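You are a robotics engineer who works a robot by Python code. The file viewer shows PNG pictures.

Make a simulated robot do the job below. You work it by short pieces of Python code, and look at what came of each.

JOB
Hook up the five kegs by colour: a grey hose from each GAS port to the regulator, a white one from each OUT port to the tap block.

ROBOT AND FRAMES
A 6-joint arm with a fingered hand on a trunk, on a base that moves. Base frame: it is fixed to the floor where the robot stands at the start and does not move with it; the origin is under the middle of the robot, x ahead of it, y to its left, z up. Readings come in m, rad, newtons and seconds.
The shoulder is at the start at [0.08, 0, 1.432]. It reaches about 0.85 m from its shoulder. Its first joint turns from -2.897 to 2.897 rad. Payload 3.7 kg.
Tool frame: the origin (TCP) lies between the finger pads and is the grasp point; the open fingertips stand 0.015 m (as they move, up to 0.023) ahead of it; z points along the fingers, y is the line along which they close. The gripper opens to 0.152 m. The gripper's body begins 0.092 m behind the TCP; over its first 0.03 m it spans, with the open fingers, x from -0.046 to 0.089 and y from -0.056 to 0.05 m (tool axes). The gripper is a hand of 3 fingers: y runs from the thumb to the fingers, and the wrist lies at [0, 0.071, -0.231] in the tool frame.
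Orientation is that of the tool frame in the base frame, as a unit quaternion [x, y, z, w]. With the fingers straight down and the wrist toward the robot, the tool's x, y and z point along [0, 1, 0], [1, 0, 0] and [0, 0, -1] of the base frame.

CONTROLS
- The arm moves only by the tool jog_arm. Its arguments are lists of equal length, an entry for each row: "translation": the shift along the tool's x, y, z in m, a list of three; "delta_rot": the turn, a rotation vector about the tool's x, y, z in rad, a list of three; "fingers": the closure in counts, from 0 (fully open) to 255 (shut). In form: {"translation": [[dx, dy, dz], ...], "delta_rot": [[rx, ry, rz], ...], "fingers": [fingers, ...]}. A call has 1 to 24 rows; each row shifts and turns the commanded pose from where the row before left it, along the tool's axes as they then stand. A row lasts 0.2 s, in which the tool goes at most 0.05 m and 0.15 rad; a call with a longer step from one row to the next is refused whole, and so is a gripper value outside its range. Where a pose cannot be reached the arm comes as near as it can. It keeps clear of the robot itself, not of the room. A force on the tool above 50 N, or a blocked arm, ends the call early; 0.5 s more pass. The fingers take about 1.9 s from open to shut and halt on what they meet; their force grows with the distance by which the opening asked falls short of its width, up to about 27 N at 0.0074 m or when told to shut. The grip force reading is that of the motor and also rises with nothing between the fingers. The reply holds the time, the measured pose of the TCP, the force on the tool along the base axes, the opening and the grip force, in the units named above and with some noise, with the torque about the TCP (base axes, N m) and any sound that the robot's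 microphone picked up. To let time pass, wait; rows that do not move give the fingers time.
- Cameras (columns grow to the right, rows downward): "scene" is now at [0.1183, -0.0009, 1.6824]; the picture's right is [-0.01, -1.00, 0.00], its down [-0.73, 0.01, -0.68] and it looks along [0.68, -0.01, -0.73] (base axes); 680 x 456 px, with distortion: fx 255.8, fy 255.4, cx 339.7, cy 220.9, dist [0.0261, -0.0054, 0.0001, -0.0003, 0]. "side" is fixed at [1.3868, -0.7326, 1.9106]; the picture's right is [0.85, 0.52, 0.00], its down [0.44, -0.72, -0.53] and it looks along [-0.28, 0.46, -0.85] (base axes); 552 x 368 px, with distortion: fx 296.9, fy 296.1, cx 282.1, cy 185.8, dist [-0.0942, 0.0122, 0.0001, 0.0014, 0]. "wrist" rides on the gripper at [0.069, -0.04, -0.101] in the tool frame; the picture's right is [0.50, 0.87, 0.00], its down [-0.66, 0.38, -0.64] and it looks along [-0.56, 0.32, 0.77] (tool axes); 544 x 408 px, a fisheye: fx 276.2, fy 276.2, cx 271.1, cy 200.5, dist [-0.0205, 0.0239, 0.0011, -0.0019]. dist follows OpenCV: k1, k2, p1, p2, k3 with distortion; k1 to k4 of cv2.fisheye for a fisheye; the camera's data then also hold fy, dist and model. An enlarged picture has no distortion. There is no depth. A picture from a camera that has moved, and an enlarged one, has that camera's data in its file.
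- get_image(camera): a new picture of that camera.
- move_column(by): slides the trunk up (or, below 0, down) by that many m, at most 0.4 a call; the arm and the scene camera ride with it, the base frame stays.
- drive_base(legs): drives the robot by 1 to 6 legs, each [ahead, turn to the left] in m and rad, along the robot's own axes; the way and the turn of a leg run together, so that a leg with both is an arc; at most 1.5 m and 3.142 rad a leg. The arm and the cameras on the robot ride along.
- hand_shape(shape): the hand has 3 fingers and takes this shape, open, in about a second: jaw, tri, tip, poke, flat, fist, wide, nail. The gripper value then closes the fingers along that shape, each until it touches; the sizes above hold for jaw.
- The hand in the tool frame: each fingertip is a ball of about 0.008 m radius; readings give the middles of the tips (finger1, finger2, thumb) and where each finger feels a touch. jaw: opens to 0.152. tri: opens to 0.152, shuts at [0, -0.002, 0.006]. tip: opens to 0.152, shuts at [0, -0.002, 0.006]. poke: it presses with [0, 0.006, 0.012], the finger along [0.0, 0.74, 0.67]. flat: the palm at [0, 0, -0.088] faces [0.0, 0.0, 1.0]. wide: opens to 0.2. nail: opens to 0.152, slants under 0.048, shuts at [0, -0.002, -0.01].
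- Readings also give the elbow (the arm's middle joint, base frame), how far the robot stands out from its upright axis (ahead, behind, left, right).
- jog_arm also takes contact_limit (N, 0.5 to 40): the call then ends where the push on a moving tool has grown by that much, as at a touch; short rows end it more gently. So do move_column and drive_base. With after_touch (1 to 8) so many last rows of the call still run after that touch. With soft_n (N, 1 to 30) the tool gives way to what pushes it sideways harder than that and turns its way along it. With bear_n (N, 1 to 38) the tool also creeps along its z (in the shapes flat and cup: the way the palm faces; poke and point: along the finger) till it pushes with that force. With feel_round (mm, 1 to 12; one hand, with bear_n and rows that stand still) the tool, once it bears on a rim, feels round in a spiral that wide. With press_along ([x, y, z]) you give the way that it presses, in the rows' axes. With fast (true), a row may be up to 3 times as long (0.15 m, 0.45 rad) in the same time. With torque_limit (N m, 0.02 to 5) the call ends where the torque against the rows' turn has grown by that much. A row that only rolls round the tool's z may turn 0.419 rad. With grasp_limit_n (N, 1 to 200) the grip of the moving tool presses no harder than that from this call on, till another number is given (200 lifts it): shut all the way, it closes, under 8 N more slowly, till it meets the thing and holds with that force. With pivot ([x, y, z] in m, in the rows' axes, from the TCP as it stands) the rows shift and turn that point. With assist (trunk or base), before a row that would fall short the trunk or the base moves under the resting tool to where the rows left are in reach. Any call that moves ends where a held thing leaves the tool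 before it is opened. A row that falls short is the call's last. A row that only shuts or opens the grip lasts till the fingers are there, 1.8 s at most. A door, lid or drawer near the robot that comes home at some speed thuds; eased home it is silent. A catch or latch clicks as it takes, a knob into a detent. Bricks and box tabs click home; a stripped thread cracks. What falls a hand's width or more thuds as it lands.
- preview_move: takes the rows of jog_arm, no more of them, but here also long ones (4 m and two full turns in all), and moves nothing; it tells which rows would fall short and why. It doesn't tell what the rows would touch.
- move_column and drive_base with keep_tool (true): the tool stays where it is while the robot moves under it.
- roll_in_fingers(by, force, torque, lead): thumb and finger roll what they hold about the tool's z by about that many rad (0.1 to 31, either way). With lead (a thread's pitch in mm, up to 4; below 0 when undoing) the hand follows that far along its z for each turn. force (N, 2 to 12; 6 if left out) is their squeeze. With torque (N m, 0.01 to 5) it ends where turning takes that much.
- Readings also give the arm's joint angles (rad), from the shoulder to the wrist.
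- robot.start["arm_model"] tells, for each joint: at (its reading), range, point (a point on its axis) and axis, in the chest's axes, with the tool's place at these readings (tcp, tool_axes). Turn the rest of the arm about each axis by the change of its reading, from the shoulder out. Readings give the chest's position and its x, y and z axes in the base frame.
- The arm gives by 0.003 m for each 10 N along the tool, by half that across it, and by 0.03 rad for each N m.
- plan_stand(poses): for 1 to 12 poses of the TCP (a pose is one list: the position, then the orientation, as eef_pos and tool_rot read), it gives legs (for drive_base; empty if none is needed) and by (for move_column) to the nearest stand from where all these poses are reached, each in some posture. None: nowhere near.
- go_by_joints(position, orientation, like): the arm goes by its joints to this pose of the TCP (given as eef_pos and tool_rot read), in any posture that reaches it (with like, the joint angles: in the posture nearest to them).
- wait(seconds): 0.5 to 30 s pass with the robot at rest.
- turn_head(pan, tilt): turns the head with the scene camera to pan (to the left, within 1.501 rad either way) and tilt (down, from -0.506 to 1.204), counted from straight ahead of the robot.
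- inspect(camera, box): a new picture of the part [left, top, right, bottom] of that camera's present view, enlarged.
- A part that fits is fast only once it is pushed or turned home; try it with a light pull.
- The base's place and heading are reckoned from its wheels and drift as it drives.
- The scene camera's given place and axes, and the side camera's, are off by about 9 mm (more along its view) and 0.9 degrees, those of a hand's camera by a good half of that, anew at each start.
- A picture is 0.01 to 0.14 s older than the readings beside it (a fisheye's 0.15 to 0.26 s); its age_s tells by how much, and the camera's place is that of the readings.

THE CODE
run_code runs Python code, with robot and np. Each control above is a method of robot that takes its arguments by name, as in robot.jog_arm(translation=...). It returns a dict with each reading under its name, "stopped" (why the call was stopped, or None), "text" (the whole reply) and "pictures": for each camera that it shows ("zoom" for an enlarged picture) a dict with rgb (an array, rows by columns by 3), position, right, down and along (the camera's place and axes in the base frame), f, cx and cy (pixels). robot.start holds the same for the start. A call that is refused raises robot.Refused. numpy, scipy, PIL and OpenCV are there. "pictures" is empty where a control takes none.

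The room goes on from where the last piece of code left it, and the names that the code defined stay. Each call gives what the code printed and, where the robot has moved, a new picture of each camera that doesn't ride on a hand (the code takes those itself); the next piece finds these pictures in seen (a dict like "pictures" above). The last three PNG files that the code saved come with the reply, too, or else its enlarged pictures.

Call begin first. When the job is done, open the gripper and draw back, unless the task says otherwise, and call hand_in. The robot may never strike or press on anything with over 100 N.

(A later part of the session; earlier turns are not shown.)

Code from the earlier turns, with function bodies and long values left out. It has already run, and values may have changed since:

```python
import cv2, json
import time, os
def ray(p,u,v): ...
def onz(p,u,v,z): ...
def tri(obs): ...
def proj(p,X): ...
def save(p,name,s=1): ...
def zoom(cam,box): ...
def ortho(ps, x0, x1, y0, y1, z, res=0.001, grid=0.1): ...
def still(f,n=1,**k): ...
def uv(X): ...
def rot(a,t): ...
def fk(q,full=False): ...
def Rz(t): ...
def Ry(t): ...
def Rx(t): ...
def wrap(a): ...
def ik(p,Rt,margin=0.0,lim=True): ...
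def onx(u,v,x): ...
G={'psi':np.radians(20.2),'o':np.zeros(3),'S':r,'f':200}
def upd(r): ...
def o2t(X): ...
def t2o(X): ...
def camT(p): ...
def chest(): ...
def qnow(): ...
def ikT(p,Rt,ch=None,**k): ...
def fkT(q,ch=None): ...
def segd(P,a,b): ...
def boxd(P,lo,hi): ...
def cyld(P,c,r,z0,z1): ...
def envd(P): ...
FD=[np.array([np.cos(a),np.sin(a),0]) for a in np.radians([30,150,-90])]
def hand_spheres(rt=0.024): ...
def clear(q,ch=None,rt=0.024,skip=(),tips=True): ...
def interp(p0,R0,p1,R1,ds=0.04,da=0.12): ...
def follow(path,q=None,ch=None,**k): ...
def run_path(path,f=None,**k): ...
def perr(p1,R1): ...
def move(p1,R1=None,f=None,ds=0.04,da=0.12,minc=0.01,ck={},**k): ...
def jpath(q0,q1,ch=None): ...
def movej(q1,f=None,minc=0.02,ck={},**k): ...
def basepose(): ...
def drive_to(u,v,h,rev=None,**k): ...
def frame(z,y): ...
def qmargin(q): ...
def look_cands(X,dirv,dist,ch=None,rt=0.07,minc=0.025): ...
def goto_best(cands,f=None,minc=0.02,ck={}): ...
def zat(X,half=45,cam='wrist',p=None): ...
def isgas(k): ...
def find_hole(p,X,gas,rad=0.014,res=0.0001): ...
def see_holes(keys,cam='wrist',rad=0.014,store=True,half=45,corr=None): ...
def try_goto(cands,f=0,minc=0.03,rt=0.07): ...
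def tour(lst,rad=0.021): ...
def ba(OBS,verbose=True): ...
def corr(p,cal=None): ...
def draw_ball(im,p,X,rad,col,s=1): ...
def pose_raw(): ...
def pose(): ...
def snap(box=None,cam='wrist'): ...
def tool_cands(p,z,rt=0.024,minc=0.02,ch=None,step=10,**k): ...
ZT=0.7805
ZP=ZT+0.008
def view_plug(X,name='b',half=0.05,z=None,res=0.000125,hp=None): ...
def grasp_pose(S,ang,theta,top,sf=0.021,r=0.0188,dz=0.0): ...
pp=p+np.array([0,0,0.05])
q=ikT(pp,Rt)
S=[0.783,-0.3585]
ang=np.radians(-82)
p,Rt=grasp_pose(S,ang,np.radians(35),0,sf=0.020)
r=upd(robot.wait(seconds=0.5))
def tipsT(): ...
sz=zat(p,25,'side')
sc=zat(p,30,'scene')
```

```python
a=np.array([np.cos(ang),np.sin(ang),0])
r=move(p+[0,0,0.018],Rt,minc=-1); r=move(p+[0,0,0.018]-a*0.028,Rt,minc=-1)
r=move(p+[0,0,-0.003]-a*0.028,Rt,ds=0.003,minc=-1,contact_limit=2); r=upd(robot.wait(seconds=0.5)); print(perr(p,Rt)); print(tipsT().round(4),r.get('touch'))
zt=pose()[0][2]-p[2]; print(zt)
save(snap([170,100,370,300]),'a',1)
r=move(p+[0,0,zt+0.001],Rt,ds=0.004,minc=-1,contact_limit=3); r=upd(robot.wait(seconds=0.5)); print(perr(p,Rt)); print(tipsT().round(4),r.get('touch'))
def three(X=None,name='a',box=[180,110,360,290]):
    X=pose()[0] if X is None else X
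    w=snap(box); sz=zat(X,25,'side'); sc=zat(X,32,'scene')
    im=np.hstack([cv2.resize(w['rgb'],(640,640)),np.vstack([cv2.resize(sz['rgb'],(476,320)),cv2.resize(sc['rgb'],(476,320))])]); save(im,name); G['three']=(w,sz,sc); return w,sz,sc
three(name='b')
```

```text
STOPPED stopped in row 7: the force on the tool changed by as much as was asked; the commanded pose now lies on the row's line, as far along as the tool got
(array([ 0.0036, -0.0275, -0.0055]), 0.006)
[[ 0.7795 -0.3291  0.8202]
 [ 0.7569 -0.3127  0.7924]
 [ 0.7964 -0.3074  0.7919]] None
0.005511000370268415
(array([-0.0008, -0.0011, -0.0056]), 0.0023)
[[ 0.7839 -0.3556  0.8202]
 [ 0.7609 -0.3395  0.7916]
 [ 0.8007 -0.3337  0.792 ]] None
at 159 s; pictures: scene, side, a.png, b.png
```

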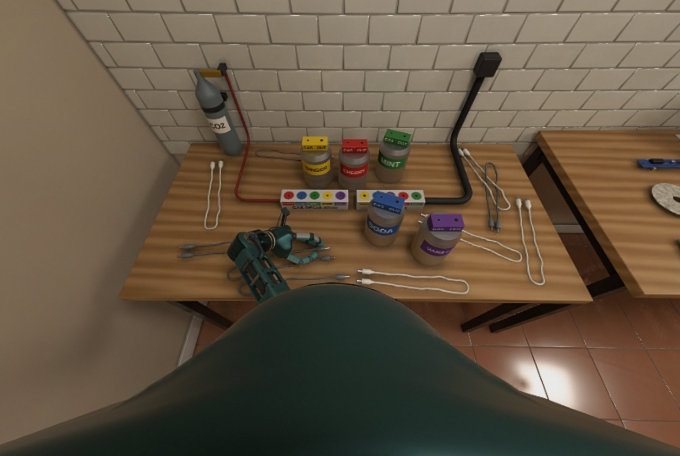

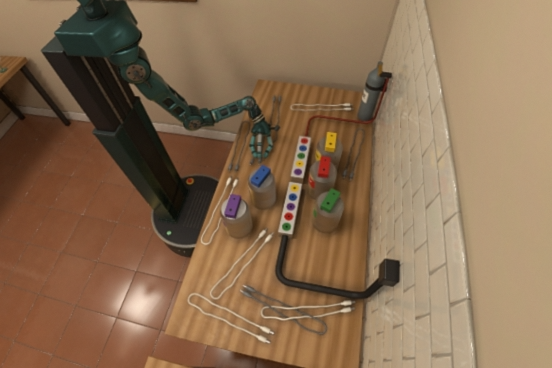

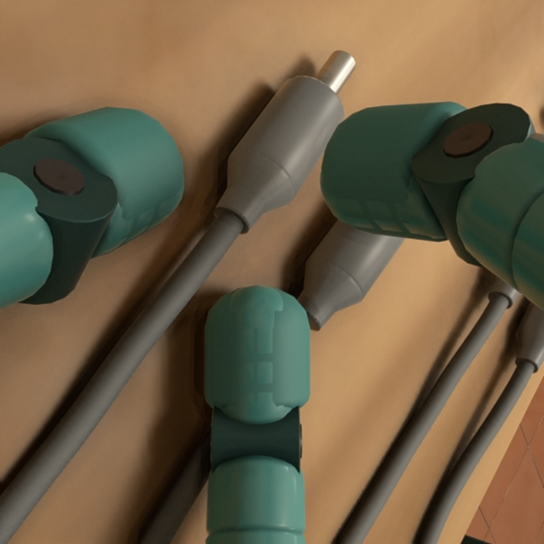

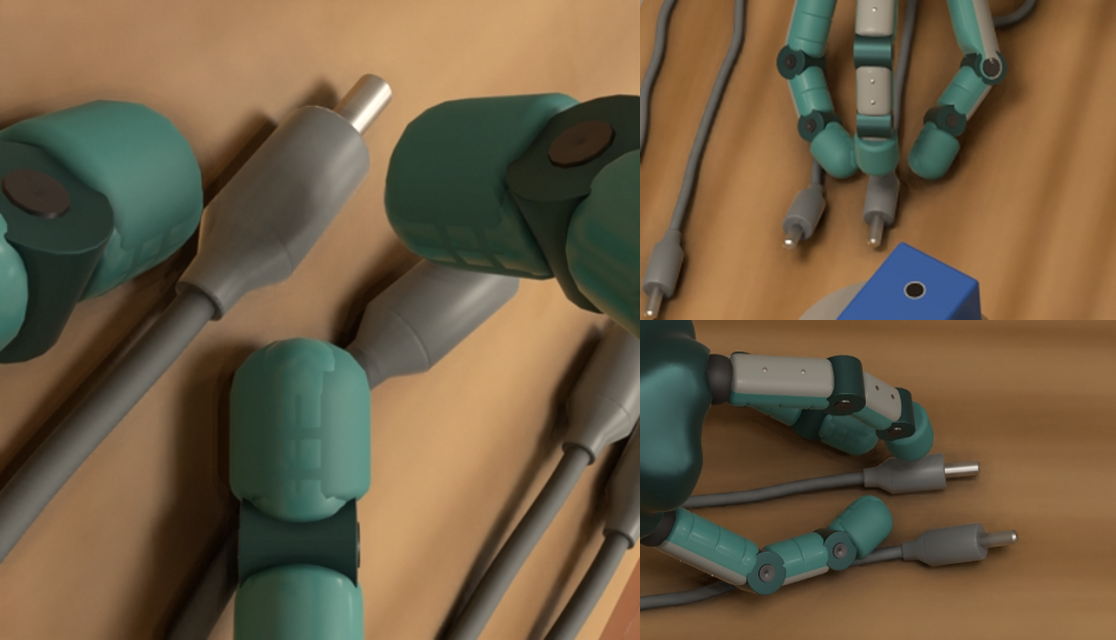

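```python
RB=0.00805
def plug_profile(white):
    rp=0.0045 if white else 0.0031
    return [(-0.016,rp-0.0009),(-0.015,rp),(0,rp),(0,RB-0.0005),(0.0005,RB),(0.0255,RB),(0.0315,0.0046),(0.038,0.0041)]
def pproj(p,X):
    D=X-p['position']; z=D@p['along']; return np.stack([p['f']*(D@p['right'])/z+p['cx'],p['f']*(D@p['down'])/z+p['cy']],-1)
def draw_plug(im,p,S,a,white,col=(255,255,0),s=1):
    F=frame(a,[0.3,0.5,0.1]); t=np.linspace(0,2*np.pi,40); pr=plug_profile(white)
    def dl(P): cv2.polylines(im,[(((proj(p,P)+0.5)*s-0.5)*16).round().astype(np.int32)],False,col,1,cv2.LINE_AA,4)
    for ss,rr in (pr[1],pr[4],pr[5],pr[7]): dl(S-a*ss+rr*(np.outer(np.cos(t),F[:,0])+np.outer(np.sin(t),F[:,1])))
    n=np.cross(a,S-p['position']); n/=np.linalg.norm(n)
    for sg in (1,-1): dl(np.array([S-a*ss+sg*rr*n for ss,rr in pr]))
def prep(p,white):
    im=cv2.GaussianBlur(p['rgb'].astype(np.float32),(0,0),0.9); Rr,Gg,Bb=im[...,0],im[...,1],im[...,2]; s=im.sum(2)+12
    ch=(Rr-Bb)/s; fing=((Gg-Rr)/s>0.022).astype(np.float32)
    th=0.19 if white else 0.14
    pl=1/(1+np.exp((np.abs(ch)-th)/0.025))*(1-fing)
    if white: pl=pl/(1+np.exp(-(s/3-95)/15))
    return np.stack([pl,fing,np.log(s),ch],-1).astype(np.float32)
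def samp(M,uv):
    sh=uv.shape[:-1]; u=uv[...,0].astype(np.float32).reshape(sh[0],-1); v=uv[...,1].astype(np.float32).reshape(sh[0],-1)
    return cv2.remap(M,u,v,cv2.INTER_LINEAR,borderMode=cv2.BORDER_CONSTANT,borderValue=(0,1,0,0)).reshape(sh+(4,))
def plug_score(p,M,S,a,white,dl):
    rp=0.0045 if white else 0.0031
    vw=S-p['position']; vw/=np.linalg.norm(vw,axis=1)[:,None]; n=np.cross(a,vw); n/=np.linalg.norm(n,axis=1)[:,None]; m=np.cross(n,a)  # m: far side
    ca=(a*vw).sum(1); m=m*np.sign(ca+1e-9)[:,None]
    sb=np.concatenate([np.linspace(0.0015,0.0245,12),[0.0265,0.028,0.0295,0.031,0.033,0.035,0.037]]); rb=np.interp(sb,[0,0.0255,0.0315,0.038],[RB,RB,0.0046,0.0041])
    sp=np.linspace(-0.0145,-0.005,7)
    P=[];N=[];kind=[]
    for sg in (1,-1):
        P.append(S[:,None]-a[:,None]*sb[None,:,None]+sg*n[:,None]*rb[None,:,None]); N.append(np.repeat(sg*n[:,None],len(sb),1)); kind+=[0]*len(sb)
        P.append(S[:,None]-a[:,None]*sp[None,:,None]+sg*n[:,None]*rp); N.append(np.repeat(sg*n[:,None],len(sp),1)); kind+=[1]*len(sp)
    fw=np.cross(vw,n); fw*=np.sign((fw*a).sum(1))[:,None]
    mm=np.cross(n,a); mm*=np.sign((mm*fw).sum(1)+1e-12)[:,None]; cc=np.abs(ca)[:,None]
    for ph in np.radians([-72,-62,-52,-42,42,52,62,72]):
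        P.append((S-a*0.0003+(RB-0.0002)*(mm*np.cos(ph)+n*np.sin(ph)))[:,None]); nn=fw*np.cos(ph)+n*np.sin(ph)*cc; N.append((nn/np.linalg.norm(nn,axis=1)[:,None])[:,None]); kind.append(0)
    for ph in np.radians([-50,-30,-10,10,30,50]):
        P.append((S+a*0.0157+(rp-0.0005)*(mm*np.cos(ph)+n*np.sin(ph)))[:,None]); nn=fw*np.cos(ph)+n*np.sin(ph)*cc; N.append((nn/np.linalg.norm(nn,axis=1)[:,None])[:,None]); kind.append(1)
    P=np.concatenate(P,1);N=np.concatenate(N,1);kind=np.array(kind)
    A=samp(M,pproj(p,P-N*dl)); B=samp(M,pproj(p,P+N*dl))
    ed=np.tanh(np.abs(A[...,2]-B[...,2])/0.35+np.abs(A[...,3]-B[...,3])/0.2)
    sc=np.where(kind==0,0.7*(A[...,0]-B[...,0])+0.3*ed*A[...,0]+0.1*A[...,0],0.6*ed+0.25*(A[...,0]-B[...,0]))*(1-A[...,1])
    return sc.mean(1)
def fit_plug(ps,S0,a0,white,table=False,sp=0.006,sa=0.2,offs=None,n=1500,zp=None):
    Ms=[prep(p,white) for p in ps]; S0=np.array(S0,float); a0=np.array(a0,float); a0/=np.linalg.norm(a0)
    F=frame(a0,[0,0,1.] if abs(a0[2])<0.9 else [1.,0,0]); rg=np.random.default_rng(0)
    no=len(ps)-1
    def unpack(x):
        a=a0+x[:,3:4]*F[:,0]+x[:,4:5]*F[:,1]; a/=np.linalg.norm(a,axis=1)[:,None]; C=S0-0.012*a0+x[:,:3]; return C+0.012*a,a
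    sig=np.array([sp,sp,0 if table else sp,sa,0 if table else sa]); mu=np.zeros(5); cov=np.diag(sig**2)
    for it,dl in enumerate([0.003,0.0025,0.002,0.0015,0.0012,0.001,0.0008,0.0006,0.0005,0.0004,0.0004]):
        x=rg.multivariate_normal(mu,cov,n*(3 if it==0 else 1)); x[0]=mu; S,a=unpack(x)
        sc=sum(plug_score(p,M,S,a,white,max(dl,1.3*np.linalg.norm(S0-p['position'])/p['f'])) for p,M in zip(ps,Ms))
        i=np.argsort(-sc)[:30]; mu=x[i[:10]].mean(0) if it>2 else x[i[0]]; cov=np.cov(x[i].T)*1.8+np.diag((sig*0.01)**2)
    S,a=unpack(x[i[:1]]); return S[0],a[0],float(sc[i[0]]/len(ps))
def show_fit(ps,fits,white,name='a',size=544):
    ims=[]
    for p,(S,a) in zip(ps,fits):
        s=size/p['rgb'].shape[0]; im=cv2.resize(p['rgb'],None,fx=s,fy=s,interpolation=cv2.INTER_CUBIC); draw_plug(im,p,S,a,white,s=s); ims.append(im[:size])
    save(np.hstack(ims),name)
w,sz,sc=G['three']; t0=time.time()
S1,a1,s_=fit_plug([w],[0.783,-0.362,ZP],a,False,table=True); print(S1.round(4),a1.round(3),s_,time.time()-t0)
S2,a2,s_=fit_plug([w],[0.783,-0.362,ZP],a,False,table=False); print(S2.round(4),a2.round(3),s_,time.time()-t0)
show_fit([w,w],[(S1,a1),(S2,a2)],False)
```

```text
[ 0.7857 -0.3725  0.7885] [ 0.095 -0.996  0.   ] 0.31960371136665344 0.42136049270629883
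[ 0.7802 -0.3814  0.778 ] [ 0.143 -0.989  0.028] 0.44273436069488525 0.820716381072998
at 159 s; pictures: a.png
```

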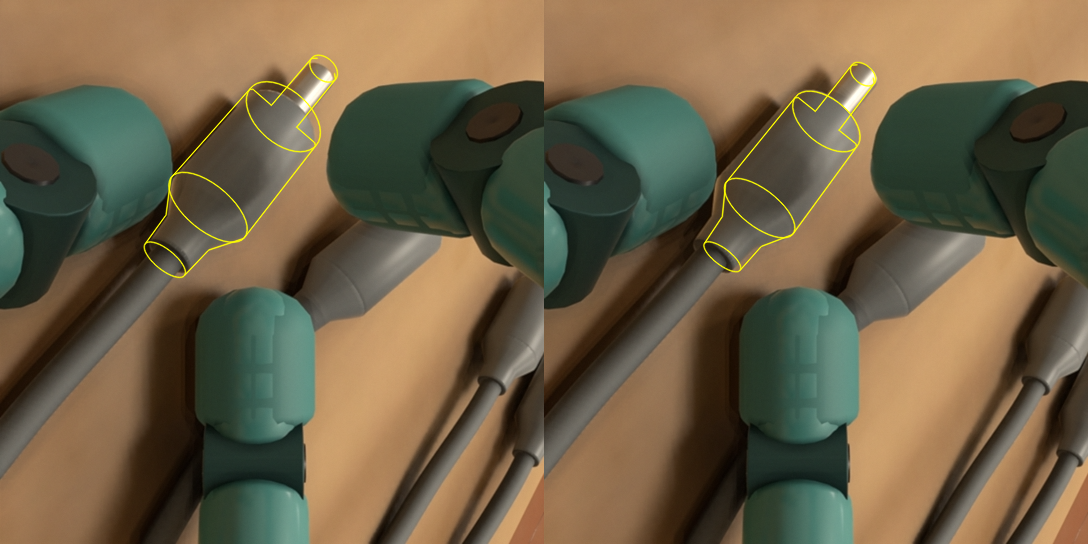

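```python
import inspect as _ins
def plug_pts(p,S,a,white):
    rp=0.0045 if white else 0.0031
    vw=S-p['position']; vw/=np.linalg.norm(vw,axis=1)[:,None]; n=np.cross(a,vw); n/=np.linalg.norm(n,axis=1)[:,None]
    ca=(a*vw).sum(1)
    sb=np.concatenate([np.linspace(0.0015,0.0245,12),[0.0265,0.028,0.0295,0.031,0.033,0.035,0.0365,0.0377]]); rb=np.interp(sb,[0,0.0255,0.0315,0.038],[RB,RB,0.0046,0.0041])
    sp=np.linspace(-0.0145,-0.006,6)
    P=[];N=[];kind=[]
    for sg in (1,-1):
        P.append(S[:,None]-a[:,None]*sb[None,:,None]+sg*n[:,None]*rb[None,:,None]); N.append(np.repeat(sg*n[:,None],len(sb),1)); kind+=[0]*len(sb)
        P.append(S[:,None]-a[:,None]*sp[None,:,None]+sg*n[:,None]*rp); N.append(np.repeat(sg*n[:,None],len(sp),1)); kind+=[1]*len(sp)
    fw=np.cross(vw,n); fw*=np.sign((fw*a).sum(1))[:,None]
    mm=np.cross(n,a); mm*=np.sign((mm*fw).sum(1)+1e-12)[:,None]; cc=np.abs(ca)[:,None]
    def arc(ss,rr,phs,kd,sg=1):
        for ph in np.radians(phs):
            P.append((S-a*ss+rr*(sg*mm*np.cos(ph)+n*np.sin(ph)))[:,None]); nn=sg*fw*np.cos(ph)+n*np.sin(ph)*cc; N.append((nn/np.linalg.norm(nn,axis=1)[:,None])[:,None]); kind.append(kd)
    arc(0.0003,RB-0.0002,[-75,-65,-55,-45,-35,35,45,55,65,75],0); arc(0.0003,RB-0.0002,[-20,-7,7,20],2)
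    arc(-0.0156,rp-0.0005,[-60,-40,-20,0,20,40,60],1)
    arc(0.038,0.0041,[-60,-40,-20,0,20,40,60],2); arc(0.038,0.0041,[-75,-60,60,75],2,-1)
    return np.concatenate(P,1),np.concatenate(N,1),np.array(kind)
def plug_score(p,M,S,a,white,dl):
    P,N,kind=plug_pts(p,S,a,white)
    A=samp(M,pproj(p,P-N*dl)); B=samp(M,pproj(p,P+N*dl))
    fine=np.clip((0.0015-dl)/0.001,0,1)
    ed=np.tanh(np.abs(A[...,2]-B[...,2])/0.22+np.abs(A[...,3]-B[...,3])/0.12)
    wr=0.7-0.5*fine
    sc=np.where(kind==0,wr*(A[...,0]-B[...,0])+(1-wr)*ed+0.1*A[...,0]*(1-fine),np.where(kind==1,0.75*ed+0.15*(A[...,0]-B[...,0]),0.6*ed*fine))*(1-A[...,1])
    return sc.mean(1)
def fit_plug(ps,S0,a0,white,table=False,sp=0.006,sa=0.2,n=1500,reps=3,fine=False):
    Ms=[prep(p,white) for p in ps]; S0=np.array(S0,float); a0=np.array(a0,float); a0/=np.linalg.norm(a0)
    F=frame(a0,[0,0,1.] if abs(a0[2])<0.9 else [1.,0,0]); rg=np.random.default_rng(0)
    def unpack(x):
        a=a0+x[:,3:4]*F[:,0]+x[:,4:5]*F[:,1]; a/=np.linalg.norm(a,axis=1)[:,None]; C=S0-0.012*a0+x[:,:3]; return C+0.012*a,a
    sig=np.array([sp,sp,0.0005 if table else sp,sa,0 if table else sa]); best=None
    for rep in range(reps):
        mu=np.zeros(5); cov=np.diag(sig**2)
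        sched=[0.003,0.002,0.0015,0.001,0.0008,0.0006,0.0005,0.0004,0.0003,0.0003,0.00025,0.00025,0.00025]
        if fine: sched=sched[3:]
        if best is not None:
            mu=best[0]; cov=np.diag(np.minimum(sig,[0.002,0.002,0.002,0.06,0.06])**2); sched=sched[-10:]
        for it,dl in enumerate(sched):
            x=rg.multivariate_normal(mu,cov,n*(3 if it==0 else 1)); x[0]=mu
            if table: x[:,2]=np.clip(x[:,2],-0.001,0.001)
            S,a=unpack(x)
            sc=sum(plug_score(p,M,S,a,white,max(dl,1.1*np.linalg.norm(S0-p['position'])/p['f'])) for p,M in zip(ps,Ms))
            i=np.argsort(-sc)[:40]; mu=x[i[0]]; cov=np.cov(x[i].T)*1.7+np.diag((sig*0.01)**2)
        if best is None or sc[i[0]]>best[1]: best=(mu,sc[i[0]])
    S,a=unpack(best[0][None]); return S[0],a[0],round(float(best[1]/len(ps)),3)
t0=time.time()
S1,a1,s_=fit_plug([w],[0.783,-0.362,ZP],a,False,table=True); print(S1.round(4),a1.round(3),s_,time.time()-t0)
S2,a2,s_=fit_plug([w],[0.783,-0.362,ZP],a,False,table=False); print(S2.round(4),a2.round(3),s_,time.time()-t0)
show_fit([w,w],[(S1,a1),(S2,a2)],False,size=700)
```

```text
[ 0.785  -0.3715  0.7875] [ 0.092 -0.996  0.   ] 0.555 1.6685643196105957
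[ 0.7832 -0.3755  0.7837] [ 0.086 -0.996 -0.017] 0.648 3.2680234909057617
at 159 s; pictures: a.png
```

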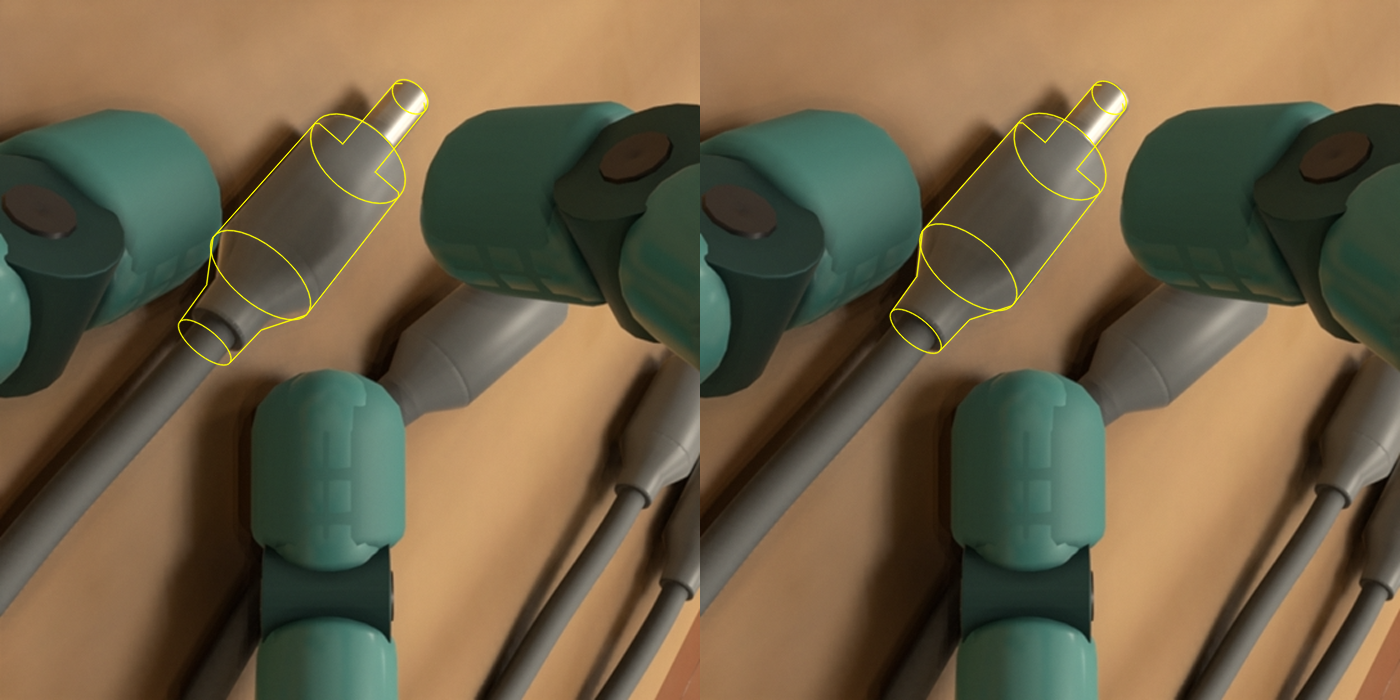

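```python
PG=dict(RB=0.0078,pin=0.0151,body=0.0242,tap=0.030,neck=0.036,rt=0.0044,rn=0.0039,rpg=0.003,rpw=0.0044)
def plug_profile(white):
    g=PG; rp=g['rpw'] if white else g['rpg']
    return [(-g['pin'],rp-0.0009),(-g['pin']+0.001,rp),(0,rp),(0,g['RB']-0.0005),(0.0005,g['RB']),(g['body'],g['RB']),(g['tap'],g['rt']),(g['neck'],g['rn'])]
def plug_pts(p,S,a,white):
    g=PG; RB=g['RB']; rp=g['rpw'] if white else g['rpg']
    vw=S-p['position']; vw/=np.linalg.norm(vw,axis=1)[:,None]; n=np.cross(a,vw); n/=np.linalg.norm(n,axis=1)[:,None]
    ca=(a*vw).sum(1)
    sb=np.concatenate([np.linspace(0.0015,g['body']-0.001,12),np.linspace(g['body']+0.001,g['neck']-0.0004,8)]); rb=np.interp(sb,[0,g['body'],g['tap'],g['neck']],[RB,RB,g['rt'],g['rn']])
    sp=np.linspace(-g['pin']+0.0015,-0.006,6)
    P=[];N=[];kind=[]
    for sg in (1,-1):
        P.append(S[:,None]-a[:,None]*sb[None,:,None]+sg*n[:,None]*rb[None,:,None]); N.append(np.repeat(sg*n[:,None],len(sb),1)); kind+=[0]*len(sb)
        P.append(S[:,None]-a[:,None]*sp[None,:,None]+sg*n[:,None]*rp); N.append(np.repeat(sg*n[:,None],len(sp),1)); kind+=[1]*len(sp)
    fw=np.cross(vw,n); fw*=np.sign((fw*a).sum(1))[:,None]
    mm=np.cross(n,a); mm*=np.sign((mm*fw).sum(1)+1e-12)[:,None]; cc=np.abs(ca)[:,None]
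    def arc(ss,rr,phs,kd,sg=1):
        for ph in np.radians(phs):
            P.append((S-a*ss+rr*(sg*mm*np.cos(ph)+n*np.sin(ph)))[:,None]); nn=sg*fw*np.cos(ph)+n*np.sin(ph)*cc; N.append((nn/np.linalg.norm(nn,axis=1)[:,None])[:,None]); kind.append(kd)
    arc(0.0003,RB-0.0002,[-75,-65,-55,-45,-35,35,45,55,65,75],0); arc(0.0003,RB-0.0002,[-20,-7,7,20],2)
    arc(-g['pin']+0.0004,rp-0.0005,[-60,-40,-20,0,20,40,60],1)
    arc(g['neck'],g['rn'],[-60,-40,-20,0,20,40,60],2); arc(g['neck'],g['rn'],[-75,-60,60,75],2,-1)
    return np.concatenate(P,1),np.concatenate(N,1),np.array(kind)
S1,a1,s_=fit_plug([w],[0.783,-0.367,ZP],a,False,table=True); print(S1.round(4),a1.round(3),s_)
S2,a2,s_=fit_plug([w],[0.783,-0.367,ZP],a,False,table=False); print(S2.round(4),a2.round(3),s_)
show_fit([w,w],[(S1,a1),(S2,a2)],False,size=544)
ang=np.arctan2(a1[1],a1[0]); p,Rt=grasp_pose(S1,ang,np.radians(35),0,sf=0.018)
r=move(p+[0,0,zt+0.002],Rt,ds=0.004,minc=-1,contact_limit=3)
r=move(p+[0,0,-0.002],Rt,ds=0.002,minc=-1,contact_limit=2); r=upd(robot.wait(seconds=0.5)); print(perr(p,Rt)); print(tipsT().round(4),[l for l in r['text'].split('\n') if 'touch' in l])
three(name='b')
```

```text
[ 0.7854 -0.3715  0.7882] [ 0.097 -0.995  0.   ] 0.667
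[ 0.7853 -0.3716  0.788 ] [ 0.098 -0.995  0.004] 0.667
STOPPED stopped in row 4: the force on the tool changed by as much as was asked; the commanded pose now lies on the row's line, as far along as the tool got
(array([ 0.0006,  0.0006, -0.0056]), 0.0028)
[[ 0.7851 -0.3722  0.8202]
 [ 0.7623 -0.3546  0.7934]
 [ 0.8029 -0.3511  0.792 ]] []
at 162 s; pictures: scene, side, a.png, b.png
```

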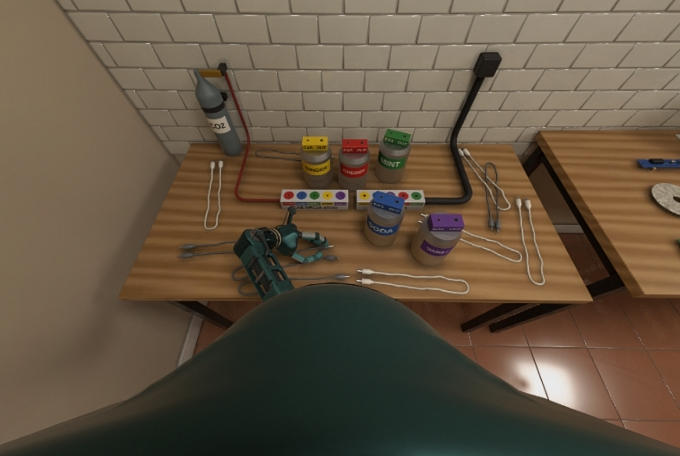

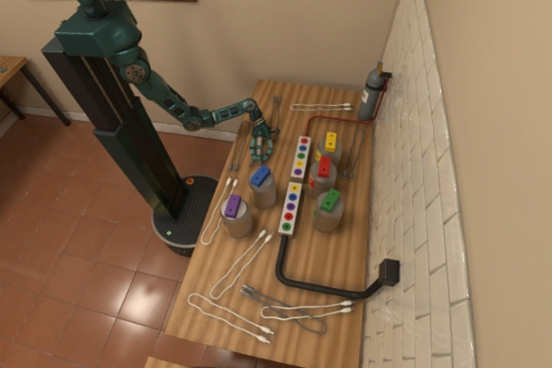

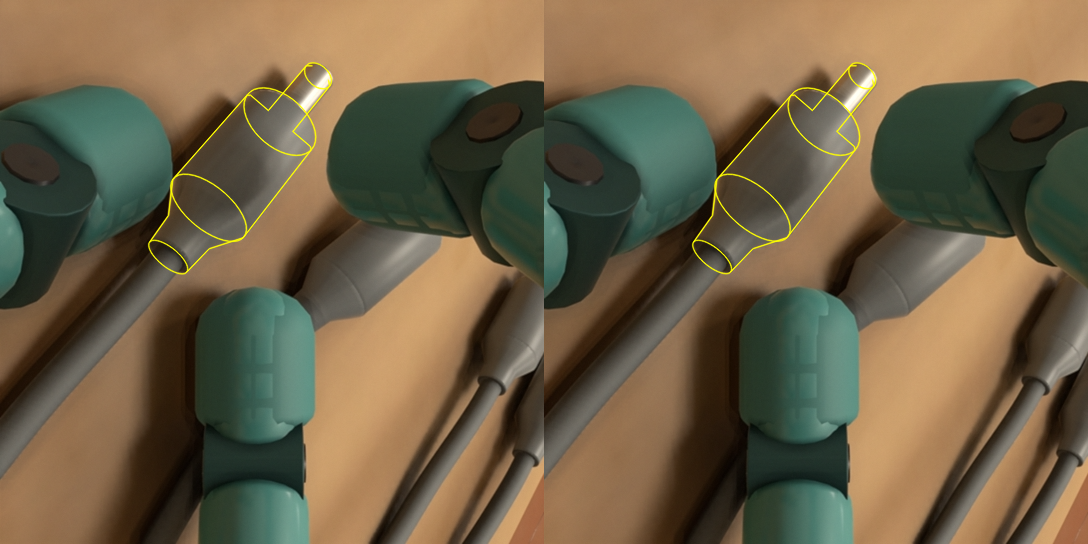

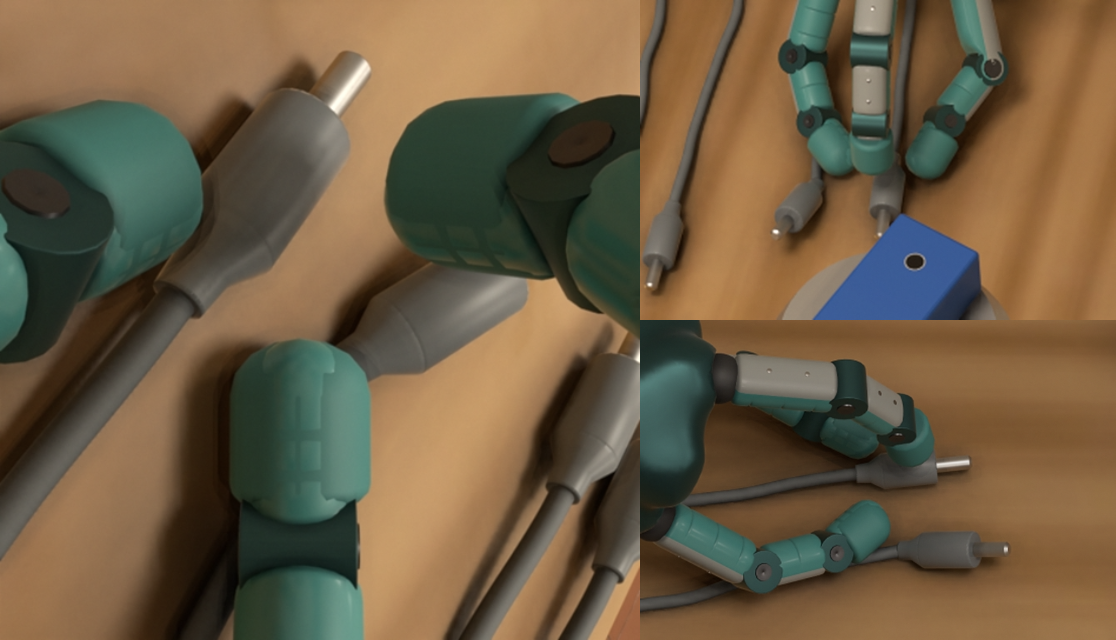

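```python
def fing(f,n=2,**k):
    G['f']=f; return upd(still(f,n,**k))
def touches(): return [l for l in G['S']['text'].split('\n') if l.startswith('touch')]
def zplug(S,a,hp=70):
    return zat(np.array(S)-0.01*np.array(a),hp)
r=move(pose()[0]+[0,0,0.015],minc=-1); r=upd(robot.wait(seconds=0.5))
w=zplug(S1+a1*0.012,a1,90)
S1,a1,s_=fit_plug([w],S1+a1*0.012,a1,False,table=True); print(S1.round(4),a1.round(3),s_); w0=w;F0=(S1,a1)
ang=np.arctan2(a1[1],a1[0]); p,Rt=grasp_pose(S1,ang,np.radians(35),0,sf=0.016)
r=move(p+[0,0,0.02],Rt,minc=-1)
r=move(p+[0,0,0.012],Rt,ds=0.003,minc=-1,contact_limit=1.5); print(tipsT().round(4),touches())
r=fing(160); print(tipsT().round(4),touches(),r['wrist_force'])
r=fing(203)
r=move(p+[0,0,-0.002],Rt,ds=0.002,minc=-1,contact_limit=2); r=upd(robot.wait(seconds=0.5)); print(perr(p,Rt)); print(tipsT().round(4),touches())
w,sz,sc=three(name='b')
S1,a1,s_=fit_plug([w],S1,a1,False,table=True); print(S1.round(4),a1.round(3),s_)
show_fit([w0,w],[F0,(S1,a1)],False,size=400)
```

```text
[ 0.791  -0.3855  0.7874] [ 0.119 -0.993  0.   ] 0.507
[[ 0.7914 -0.389   0.8262]
 [ 0.7682 -0.3721  0.7994]
 [ 0.8087 -0.3675  0.798 ]] []
[[ 0.7923 -0.3966  0.8373]
 [ 0.7575 -0.3694  0.7921]
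 [ 0.8198 -0.3628  0.7925]] [] [0.3, 0.1, -0.9]
STOPPED stopped in row 6: the force on the tool changed by as much as was asked; the commanded pose now lies on the row's line, as far along as the tool got
(array([-0.0002,  0.    , -0.0045]), 0.0038)
[[ 0.7911 -0.3891  0.8202]
 [ 0.7683 -0.3705  0.7905]
 [ 0.8096 -0.3658  0.7909]] []
[ 0.7914 -0.3852  0.7884] [ 0.115 -0.993  0.   ] 0.698
at 170 s; pictures: scene, side, b.png, a.png
```

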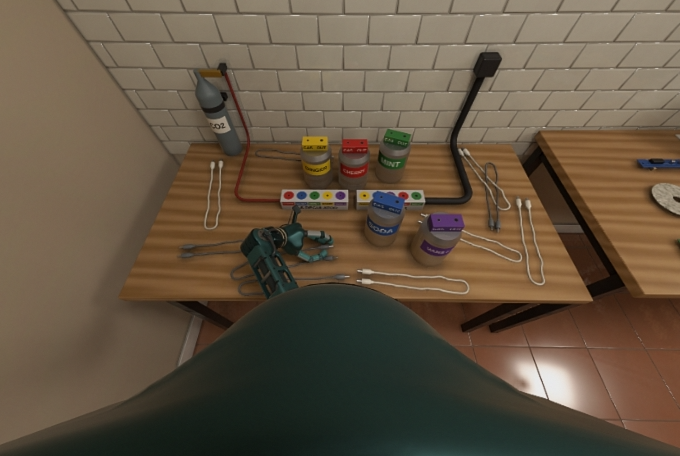

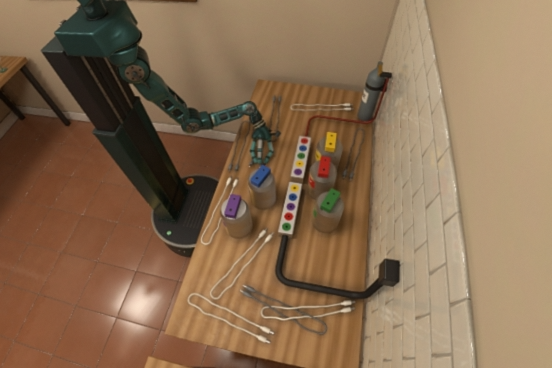

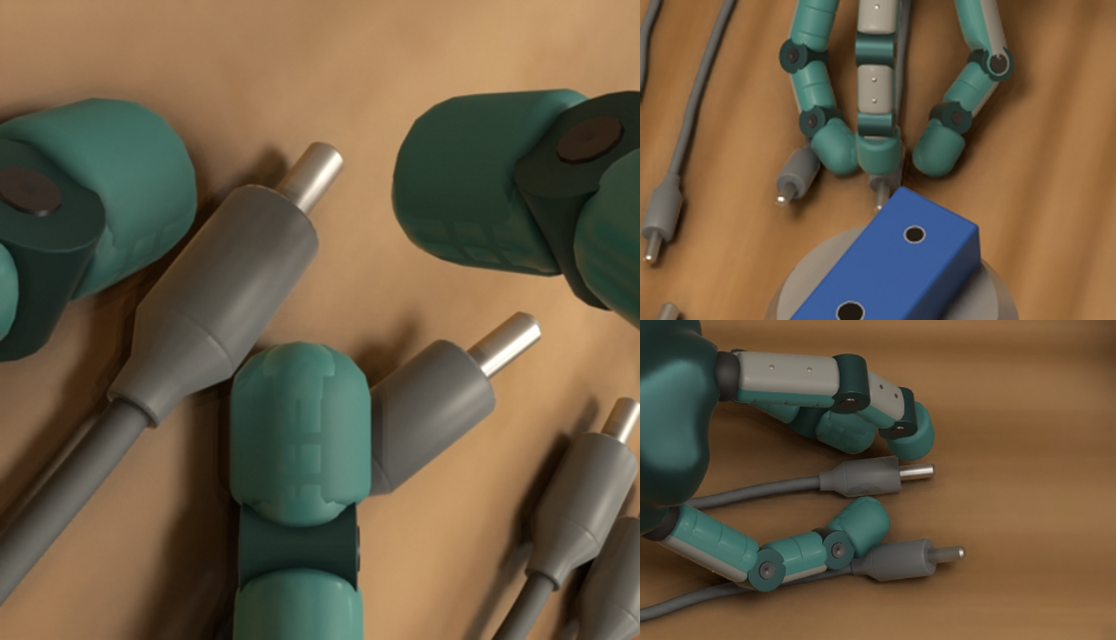

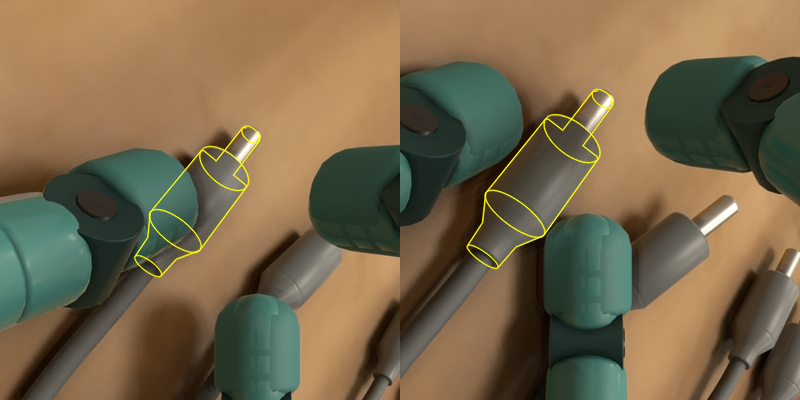

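```python
r=fing(214); 
r=move(pose()[0]+[0,0,-0.005],ds=0.0015,minc=-1,contact_limit=1.5); r=upd(robot.wait(seconds=0.5)); print(tipsT().round(4),touches(),r['opening'],r['grip_force'])
r=fing(226); print(tipsT().round(4),touches(),r['opening'],r['grip_force'],r['wrist_force'])
three(name='a')
r=fing(255,3,grasp_limit_n=12); print(tipsT().round(4),touches(),r['opening'],r['grip_force'],r['wrist_force'],r['fingertips'])
w,sz,sc=three(name='b')
S1,a1,s_=fit_plug([w],S1,a1,False); print(S1.round(4),a1.round(3),s_)
```

```text
STOPPED stopped in row 4: the force on the tool changed by as much as was asked; the commanded pose now lies on the row's line, as far along as the tool got
[[ 0.7911 -0.3859  0.8148]
 [ 0.7724 -0.3707  0.7892]
 [ 0.8079 -0.3664  0.7894]] ['touch: [-, -, [-0.0049, -0.0224, 0.0151]]'] 0.0255 0.1
[[ 0.7899 -0.3704  0.805 ]
 [ 0.7781 -0.3705  0.794 ]
 [ 0.802  -0.3671  0.7936]] ['touch: [-, [-0.0115, 0.0005, 0.0048], [-0.0034, -0.0095, 0.0054]]'] 0.0195 7.1 [-0.3, -0.2, 2.4]
[[ 0.7903 -0.3695  0.8039]
 [ 0.7781 -0.3704  0.7941]
 [ 0.8014 -0.368   0.7948]] ['touch: [-, [-0.0114, 0.0007, 0.0071], [-0.0038, -0.0091, 0.0053]]'] 0.0169 12.3 [-0.6, 1.0, 3.1] [[0.0014, 0.0003, -0.0011], [-0.0119, 0.0067, 0.004], [0.0005, -0.0131, 0.004]]
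[ 0.7934 -0.3852  0.7885] [ 0.178 -0.984  0.01 ] 0.445
at 175 s; pictures: scene, side, a.png, b.png
```

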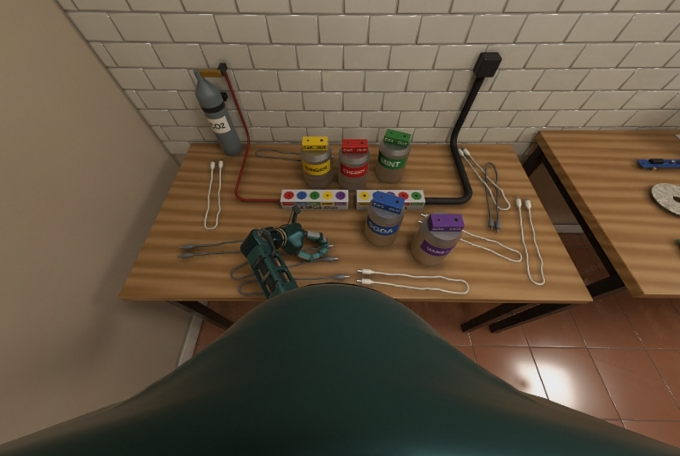

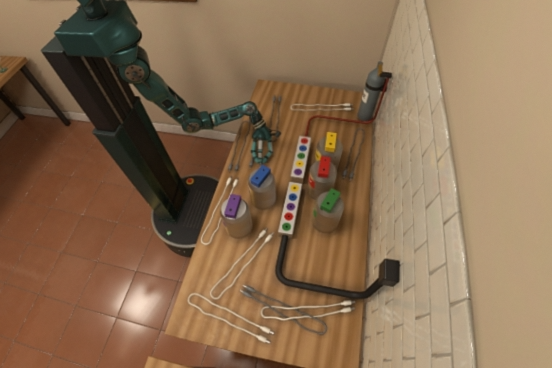

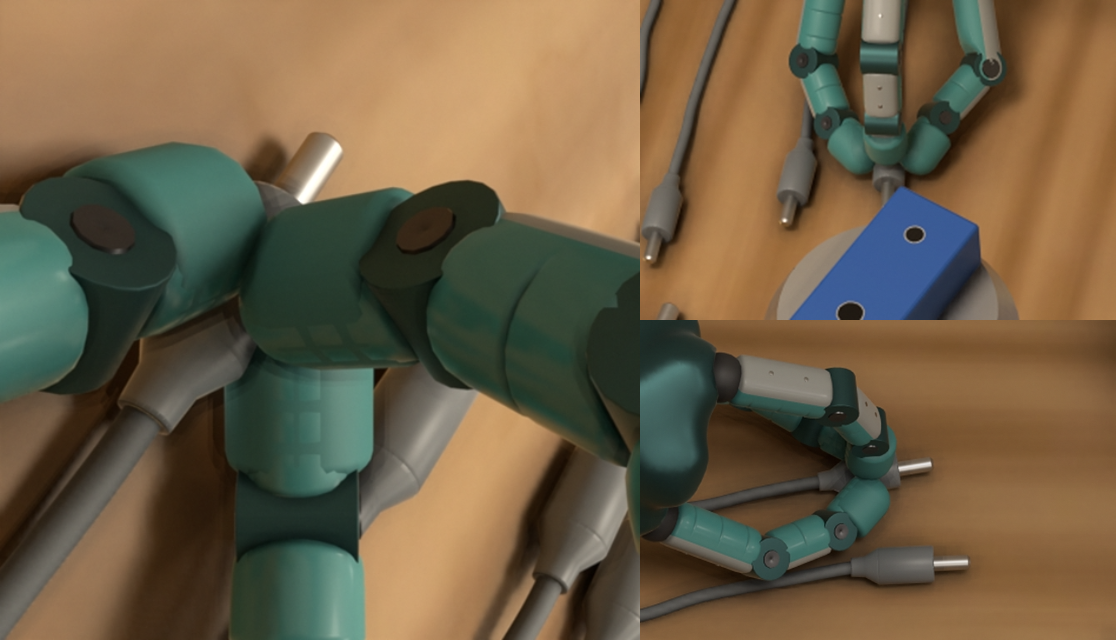

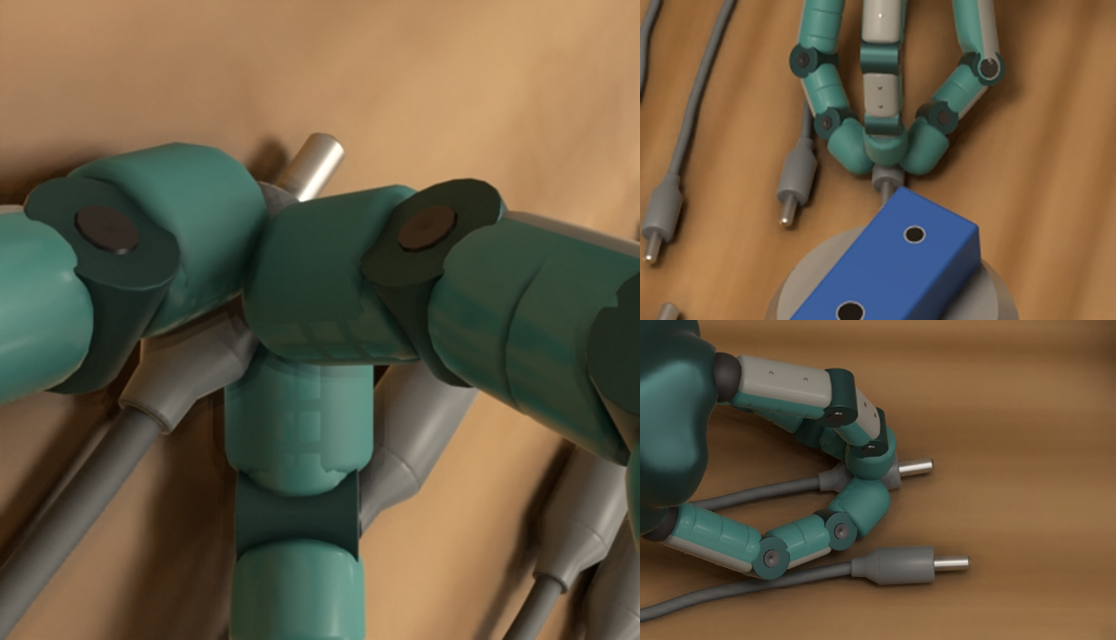

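```python
def st(tag=''):
    r=G['S']; print(tag,'z',round(pose()[0][2],4),tipsT().round(4).tolist(),touches(),r['opening'],r['grip_force'],r['wrist_force'])
r=fing(210); st('210')
r=move(pose()[0]+[0,0,0.002],minc=-1); r=fing(220); st('220')
r=move(pose()[0]+[0,0,-0.007],ds=0.001,minc=-1,contact_limit=2); r=upd(robot.wait(seconds=0.5)); st('down')
three(name='a')
r=move(pose()[0]+[0,0,-0.0015],f=228,ds=0.00075,minc=-1); st('228')
r=fing(255,3); st('255'); print(r['fingertips'])
w,sz,sc=three(name='b')
```

```text
210 z 0.8017 [[0.7916, -0.3868, 0.8153], [0.7721, -0.3721, 0.7897], [0.8073, -0.3674, 0.7906]] ['touch: [-, -, [-0.0047, -0.0221, 0.0153]]'] 0.0261 0.0 [0.6, 0.6, 0.8]
220 z 0.8048 [[0.7906, -0.3812, 0.8137], [0.7777, -0.3713, 0.7975], [0.8038, -0.3681, 0.796]] ['touch: [-, [-0.01, -0.0002, 0.0062], [-0.0054, -0.0114, 0.0071]]'] 0.019 2.3 [-0.3, 1.6, 2.5]
STOPPED stopped in row 6: the force on the tool changed by as much as was asked; the commanded pose now lies on the row's line, as far along as the tool got
down z 0.8005 [[0.7919, -0.3849, 0.8107], [0.7774, -0.3719, 0.79], [0.8057, -0.3682, 0.7898]] ['touch: [-, [-0.0121, 0.001, 0.0071], [-0.0046, -0.0131, 0.0077]]'] 0.0185 0.0 [1.0, 0.3, 2.6]
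228 z 0.8 [[0.7908, -0.3762, 0.8067], [0.7774, -0.3721, 0.7913], [0.8042, -0.3682, 0.7904]] ['touch: [-, [-0.0121, 0.001, 0.0062], [-0.004, -0.0134, 0.0074]]'] 0.0175 7.8 [0.2, 0.0, 2.3]
255 z 0.7999 [[0.7897, -0.372, 0.8034], [0.7781, -0.3722, 0.7929], [0.8034, -0.3679, 0.7906]] ['touch: [[0.002, -0.0012, 0.0086], [-0.0111, 0.0003, 0.0064], [-0.0038, -0.0124, 0.0063]]'] 0.0176 11.9 [-0.3, -0.3, 3.2]
[[0.0035, 0.0019, -0.0004], [-0.0103, 0.0072, 0.0046], [0.0002, -0.0163, 0.0049]]
at 182 s; pictures: scene, side, a.png, b.png
```

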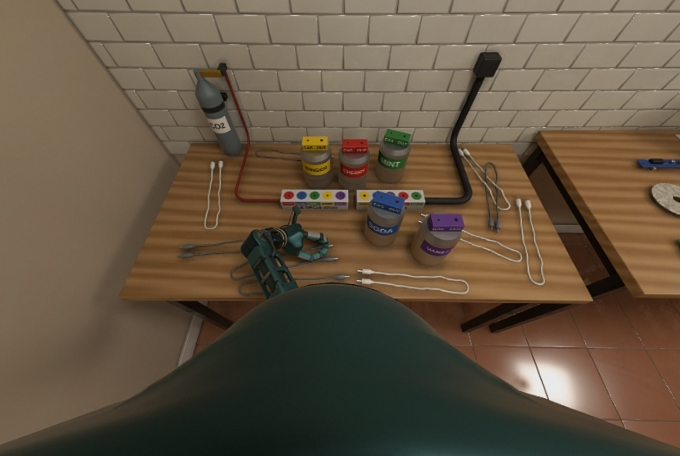

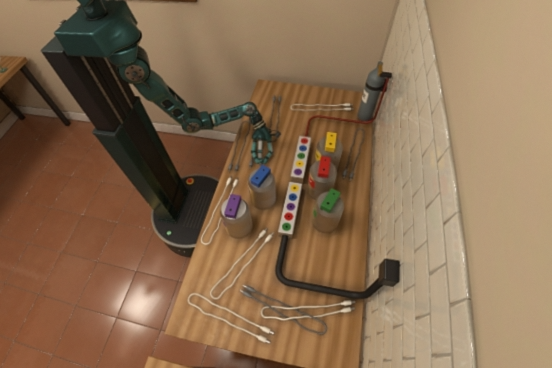

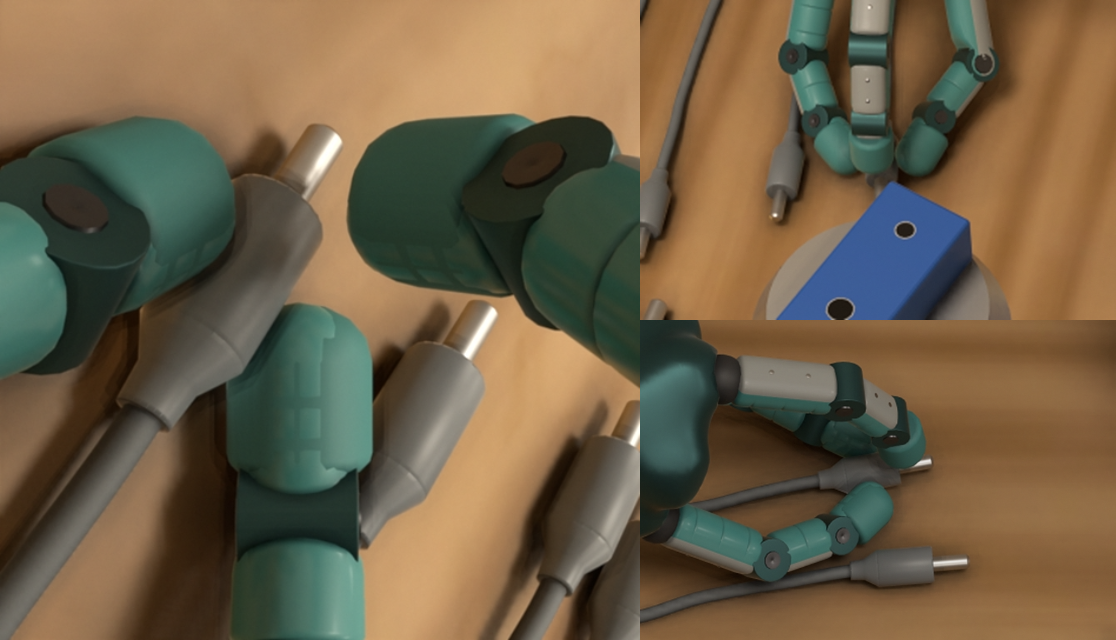

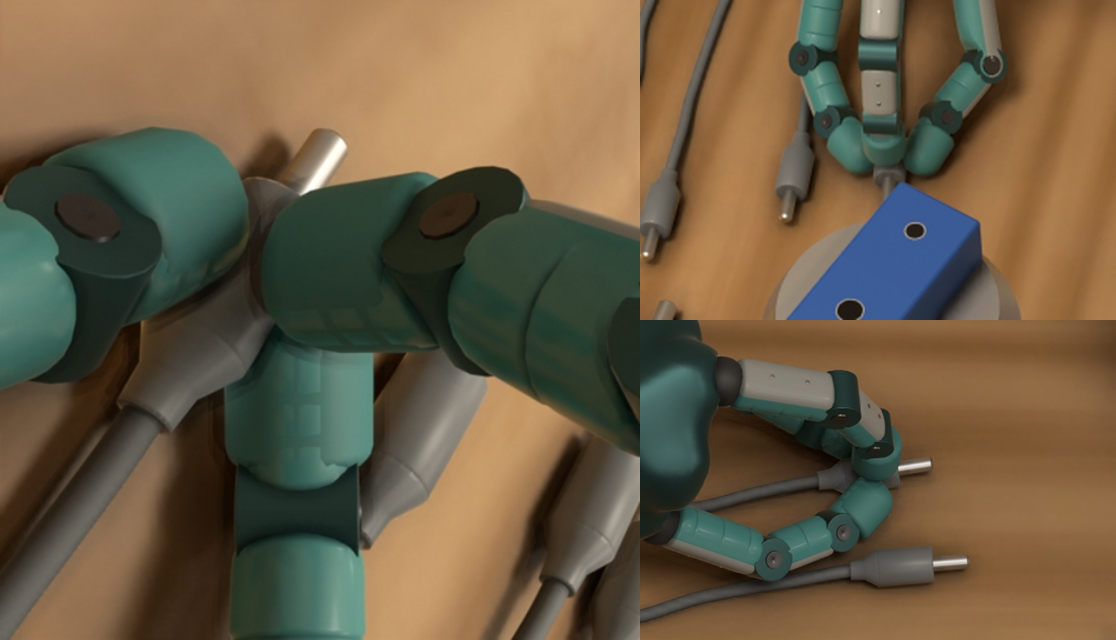

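```python
r=move(pose()[0]+[0,0,0.012],ds=0.002,minc=-1); st('12'); print(r['fingertips'])
three(name='a')
r=move(pose()[0]+[0,0,0.03],ds=0.005,minc=-1); r=upd(robot.wait(seconds=1)); st('42'); print(r['fingertips'])
w,sz,sc=three(name='b')
```

```text
12 z 0.8106 [[0.7892, -0.3704, 0.8128], [0.7782, -0.3705, 0.8023], [0.802, -0.3683, 0.8012]] ['touch: [[-0.0038, 0.0009, 0.0047], [-0.008, 0.0007, 0.0062], [-0.0041, -0.011, 0.0056]]'] 0.0162 11.6 [-0.6, -0.7, 0.6]
[[0.002, 0.0008, -0.0008], [-0.0116, 0.0055, 0.0042], [0.0, -0.0154, 0.0054]]
42 z 0.8415 [[0.79, -0.371, 0.8437], [0.7791, -0.3711, 0.8331], [0.8029, -0.3689, 0.8321]] ['touch: [-, [-0.0096, 0.0014, 0.007], [-0.0033, -0.0104, 0.0064]]'] 0.0156 11.5 [0.2, -0.1, -1.0]
[[0.002, 0.0008, -0.0008], [-0.0116, 0.0055, 0.0042], [0.0, -0.0154, 0.0054]]
at 186 s; pictures: scene, side, a.png, b.png
```

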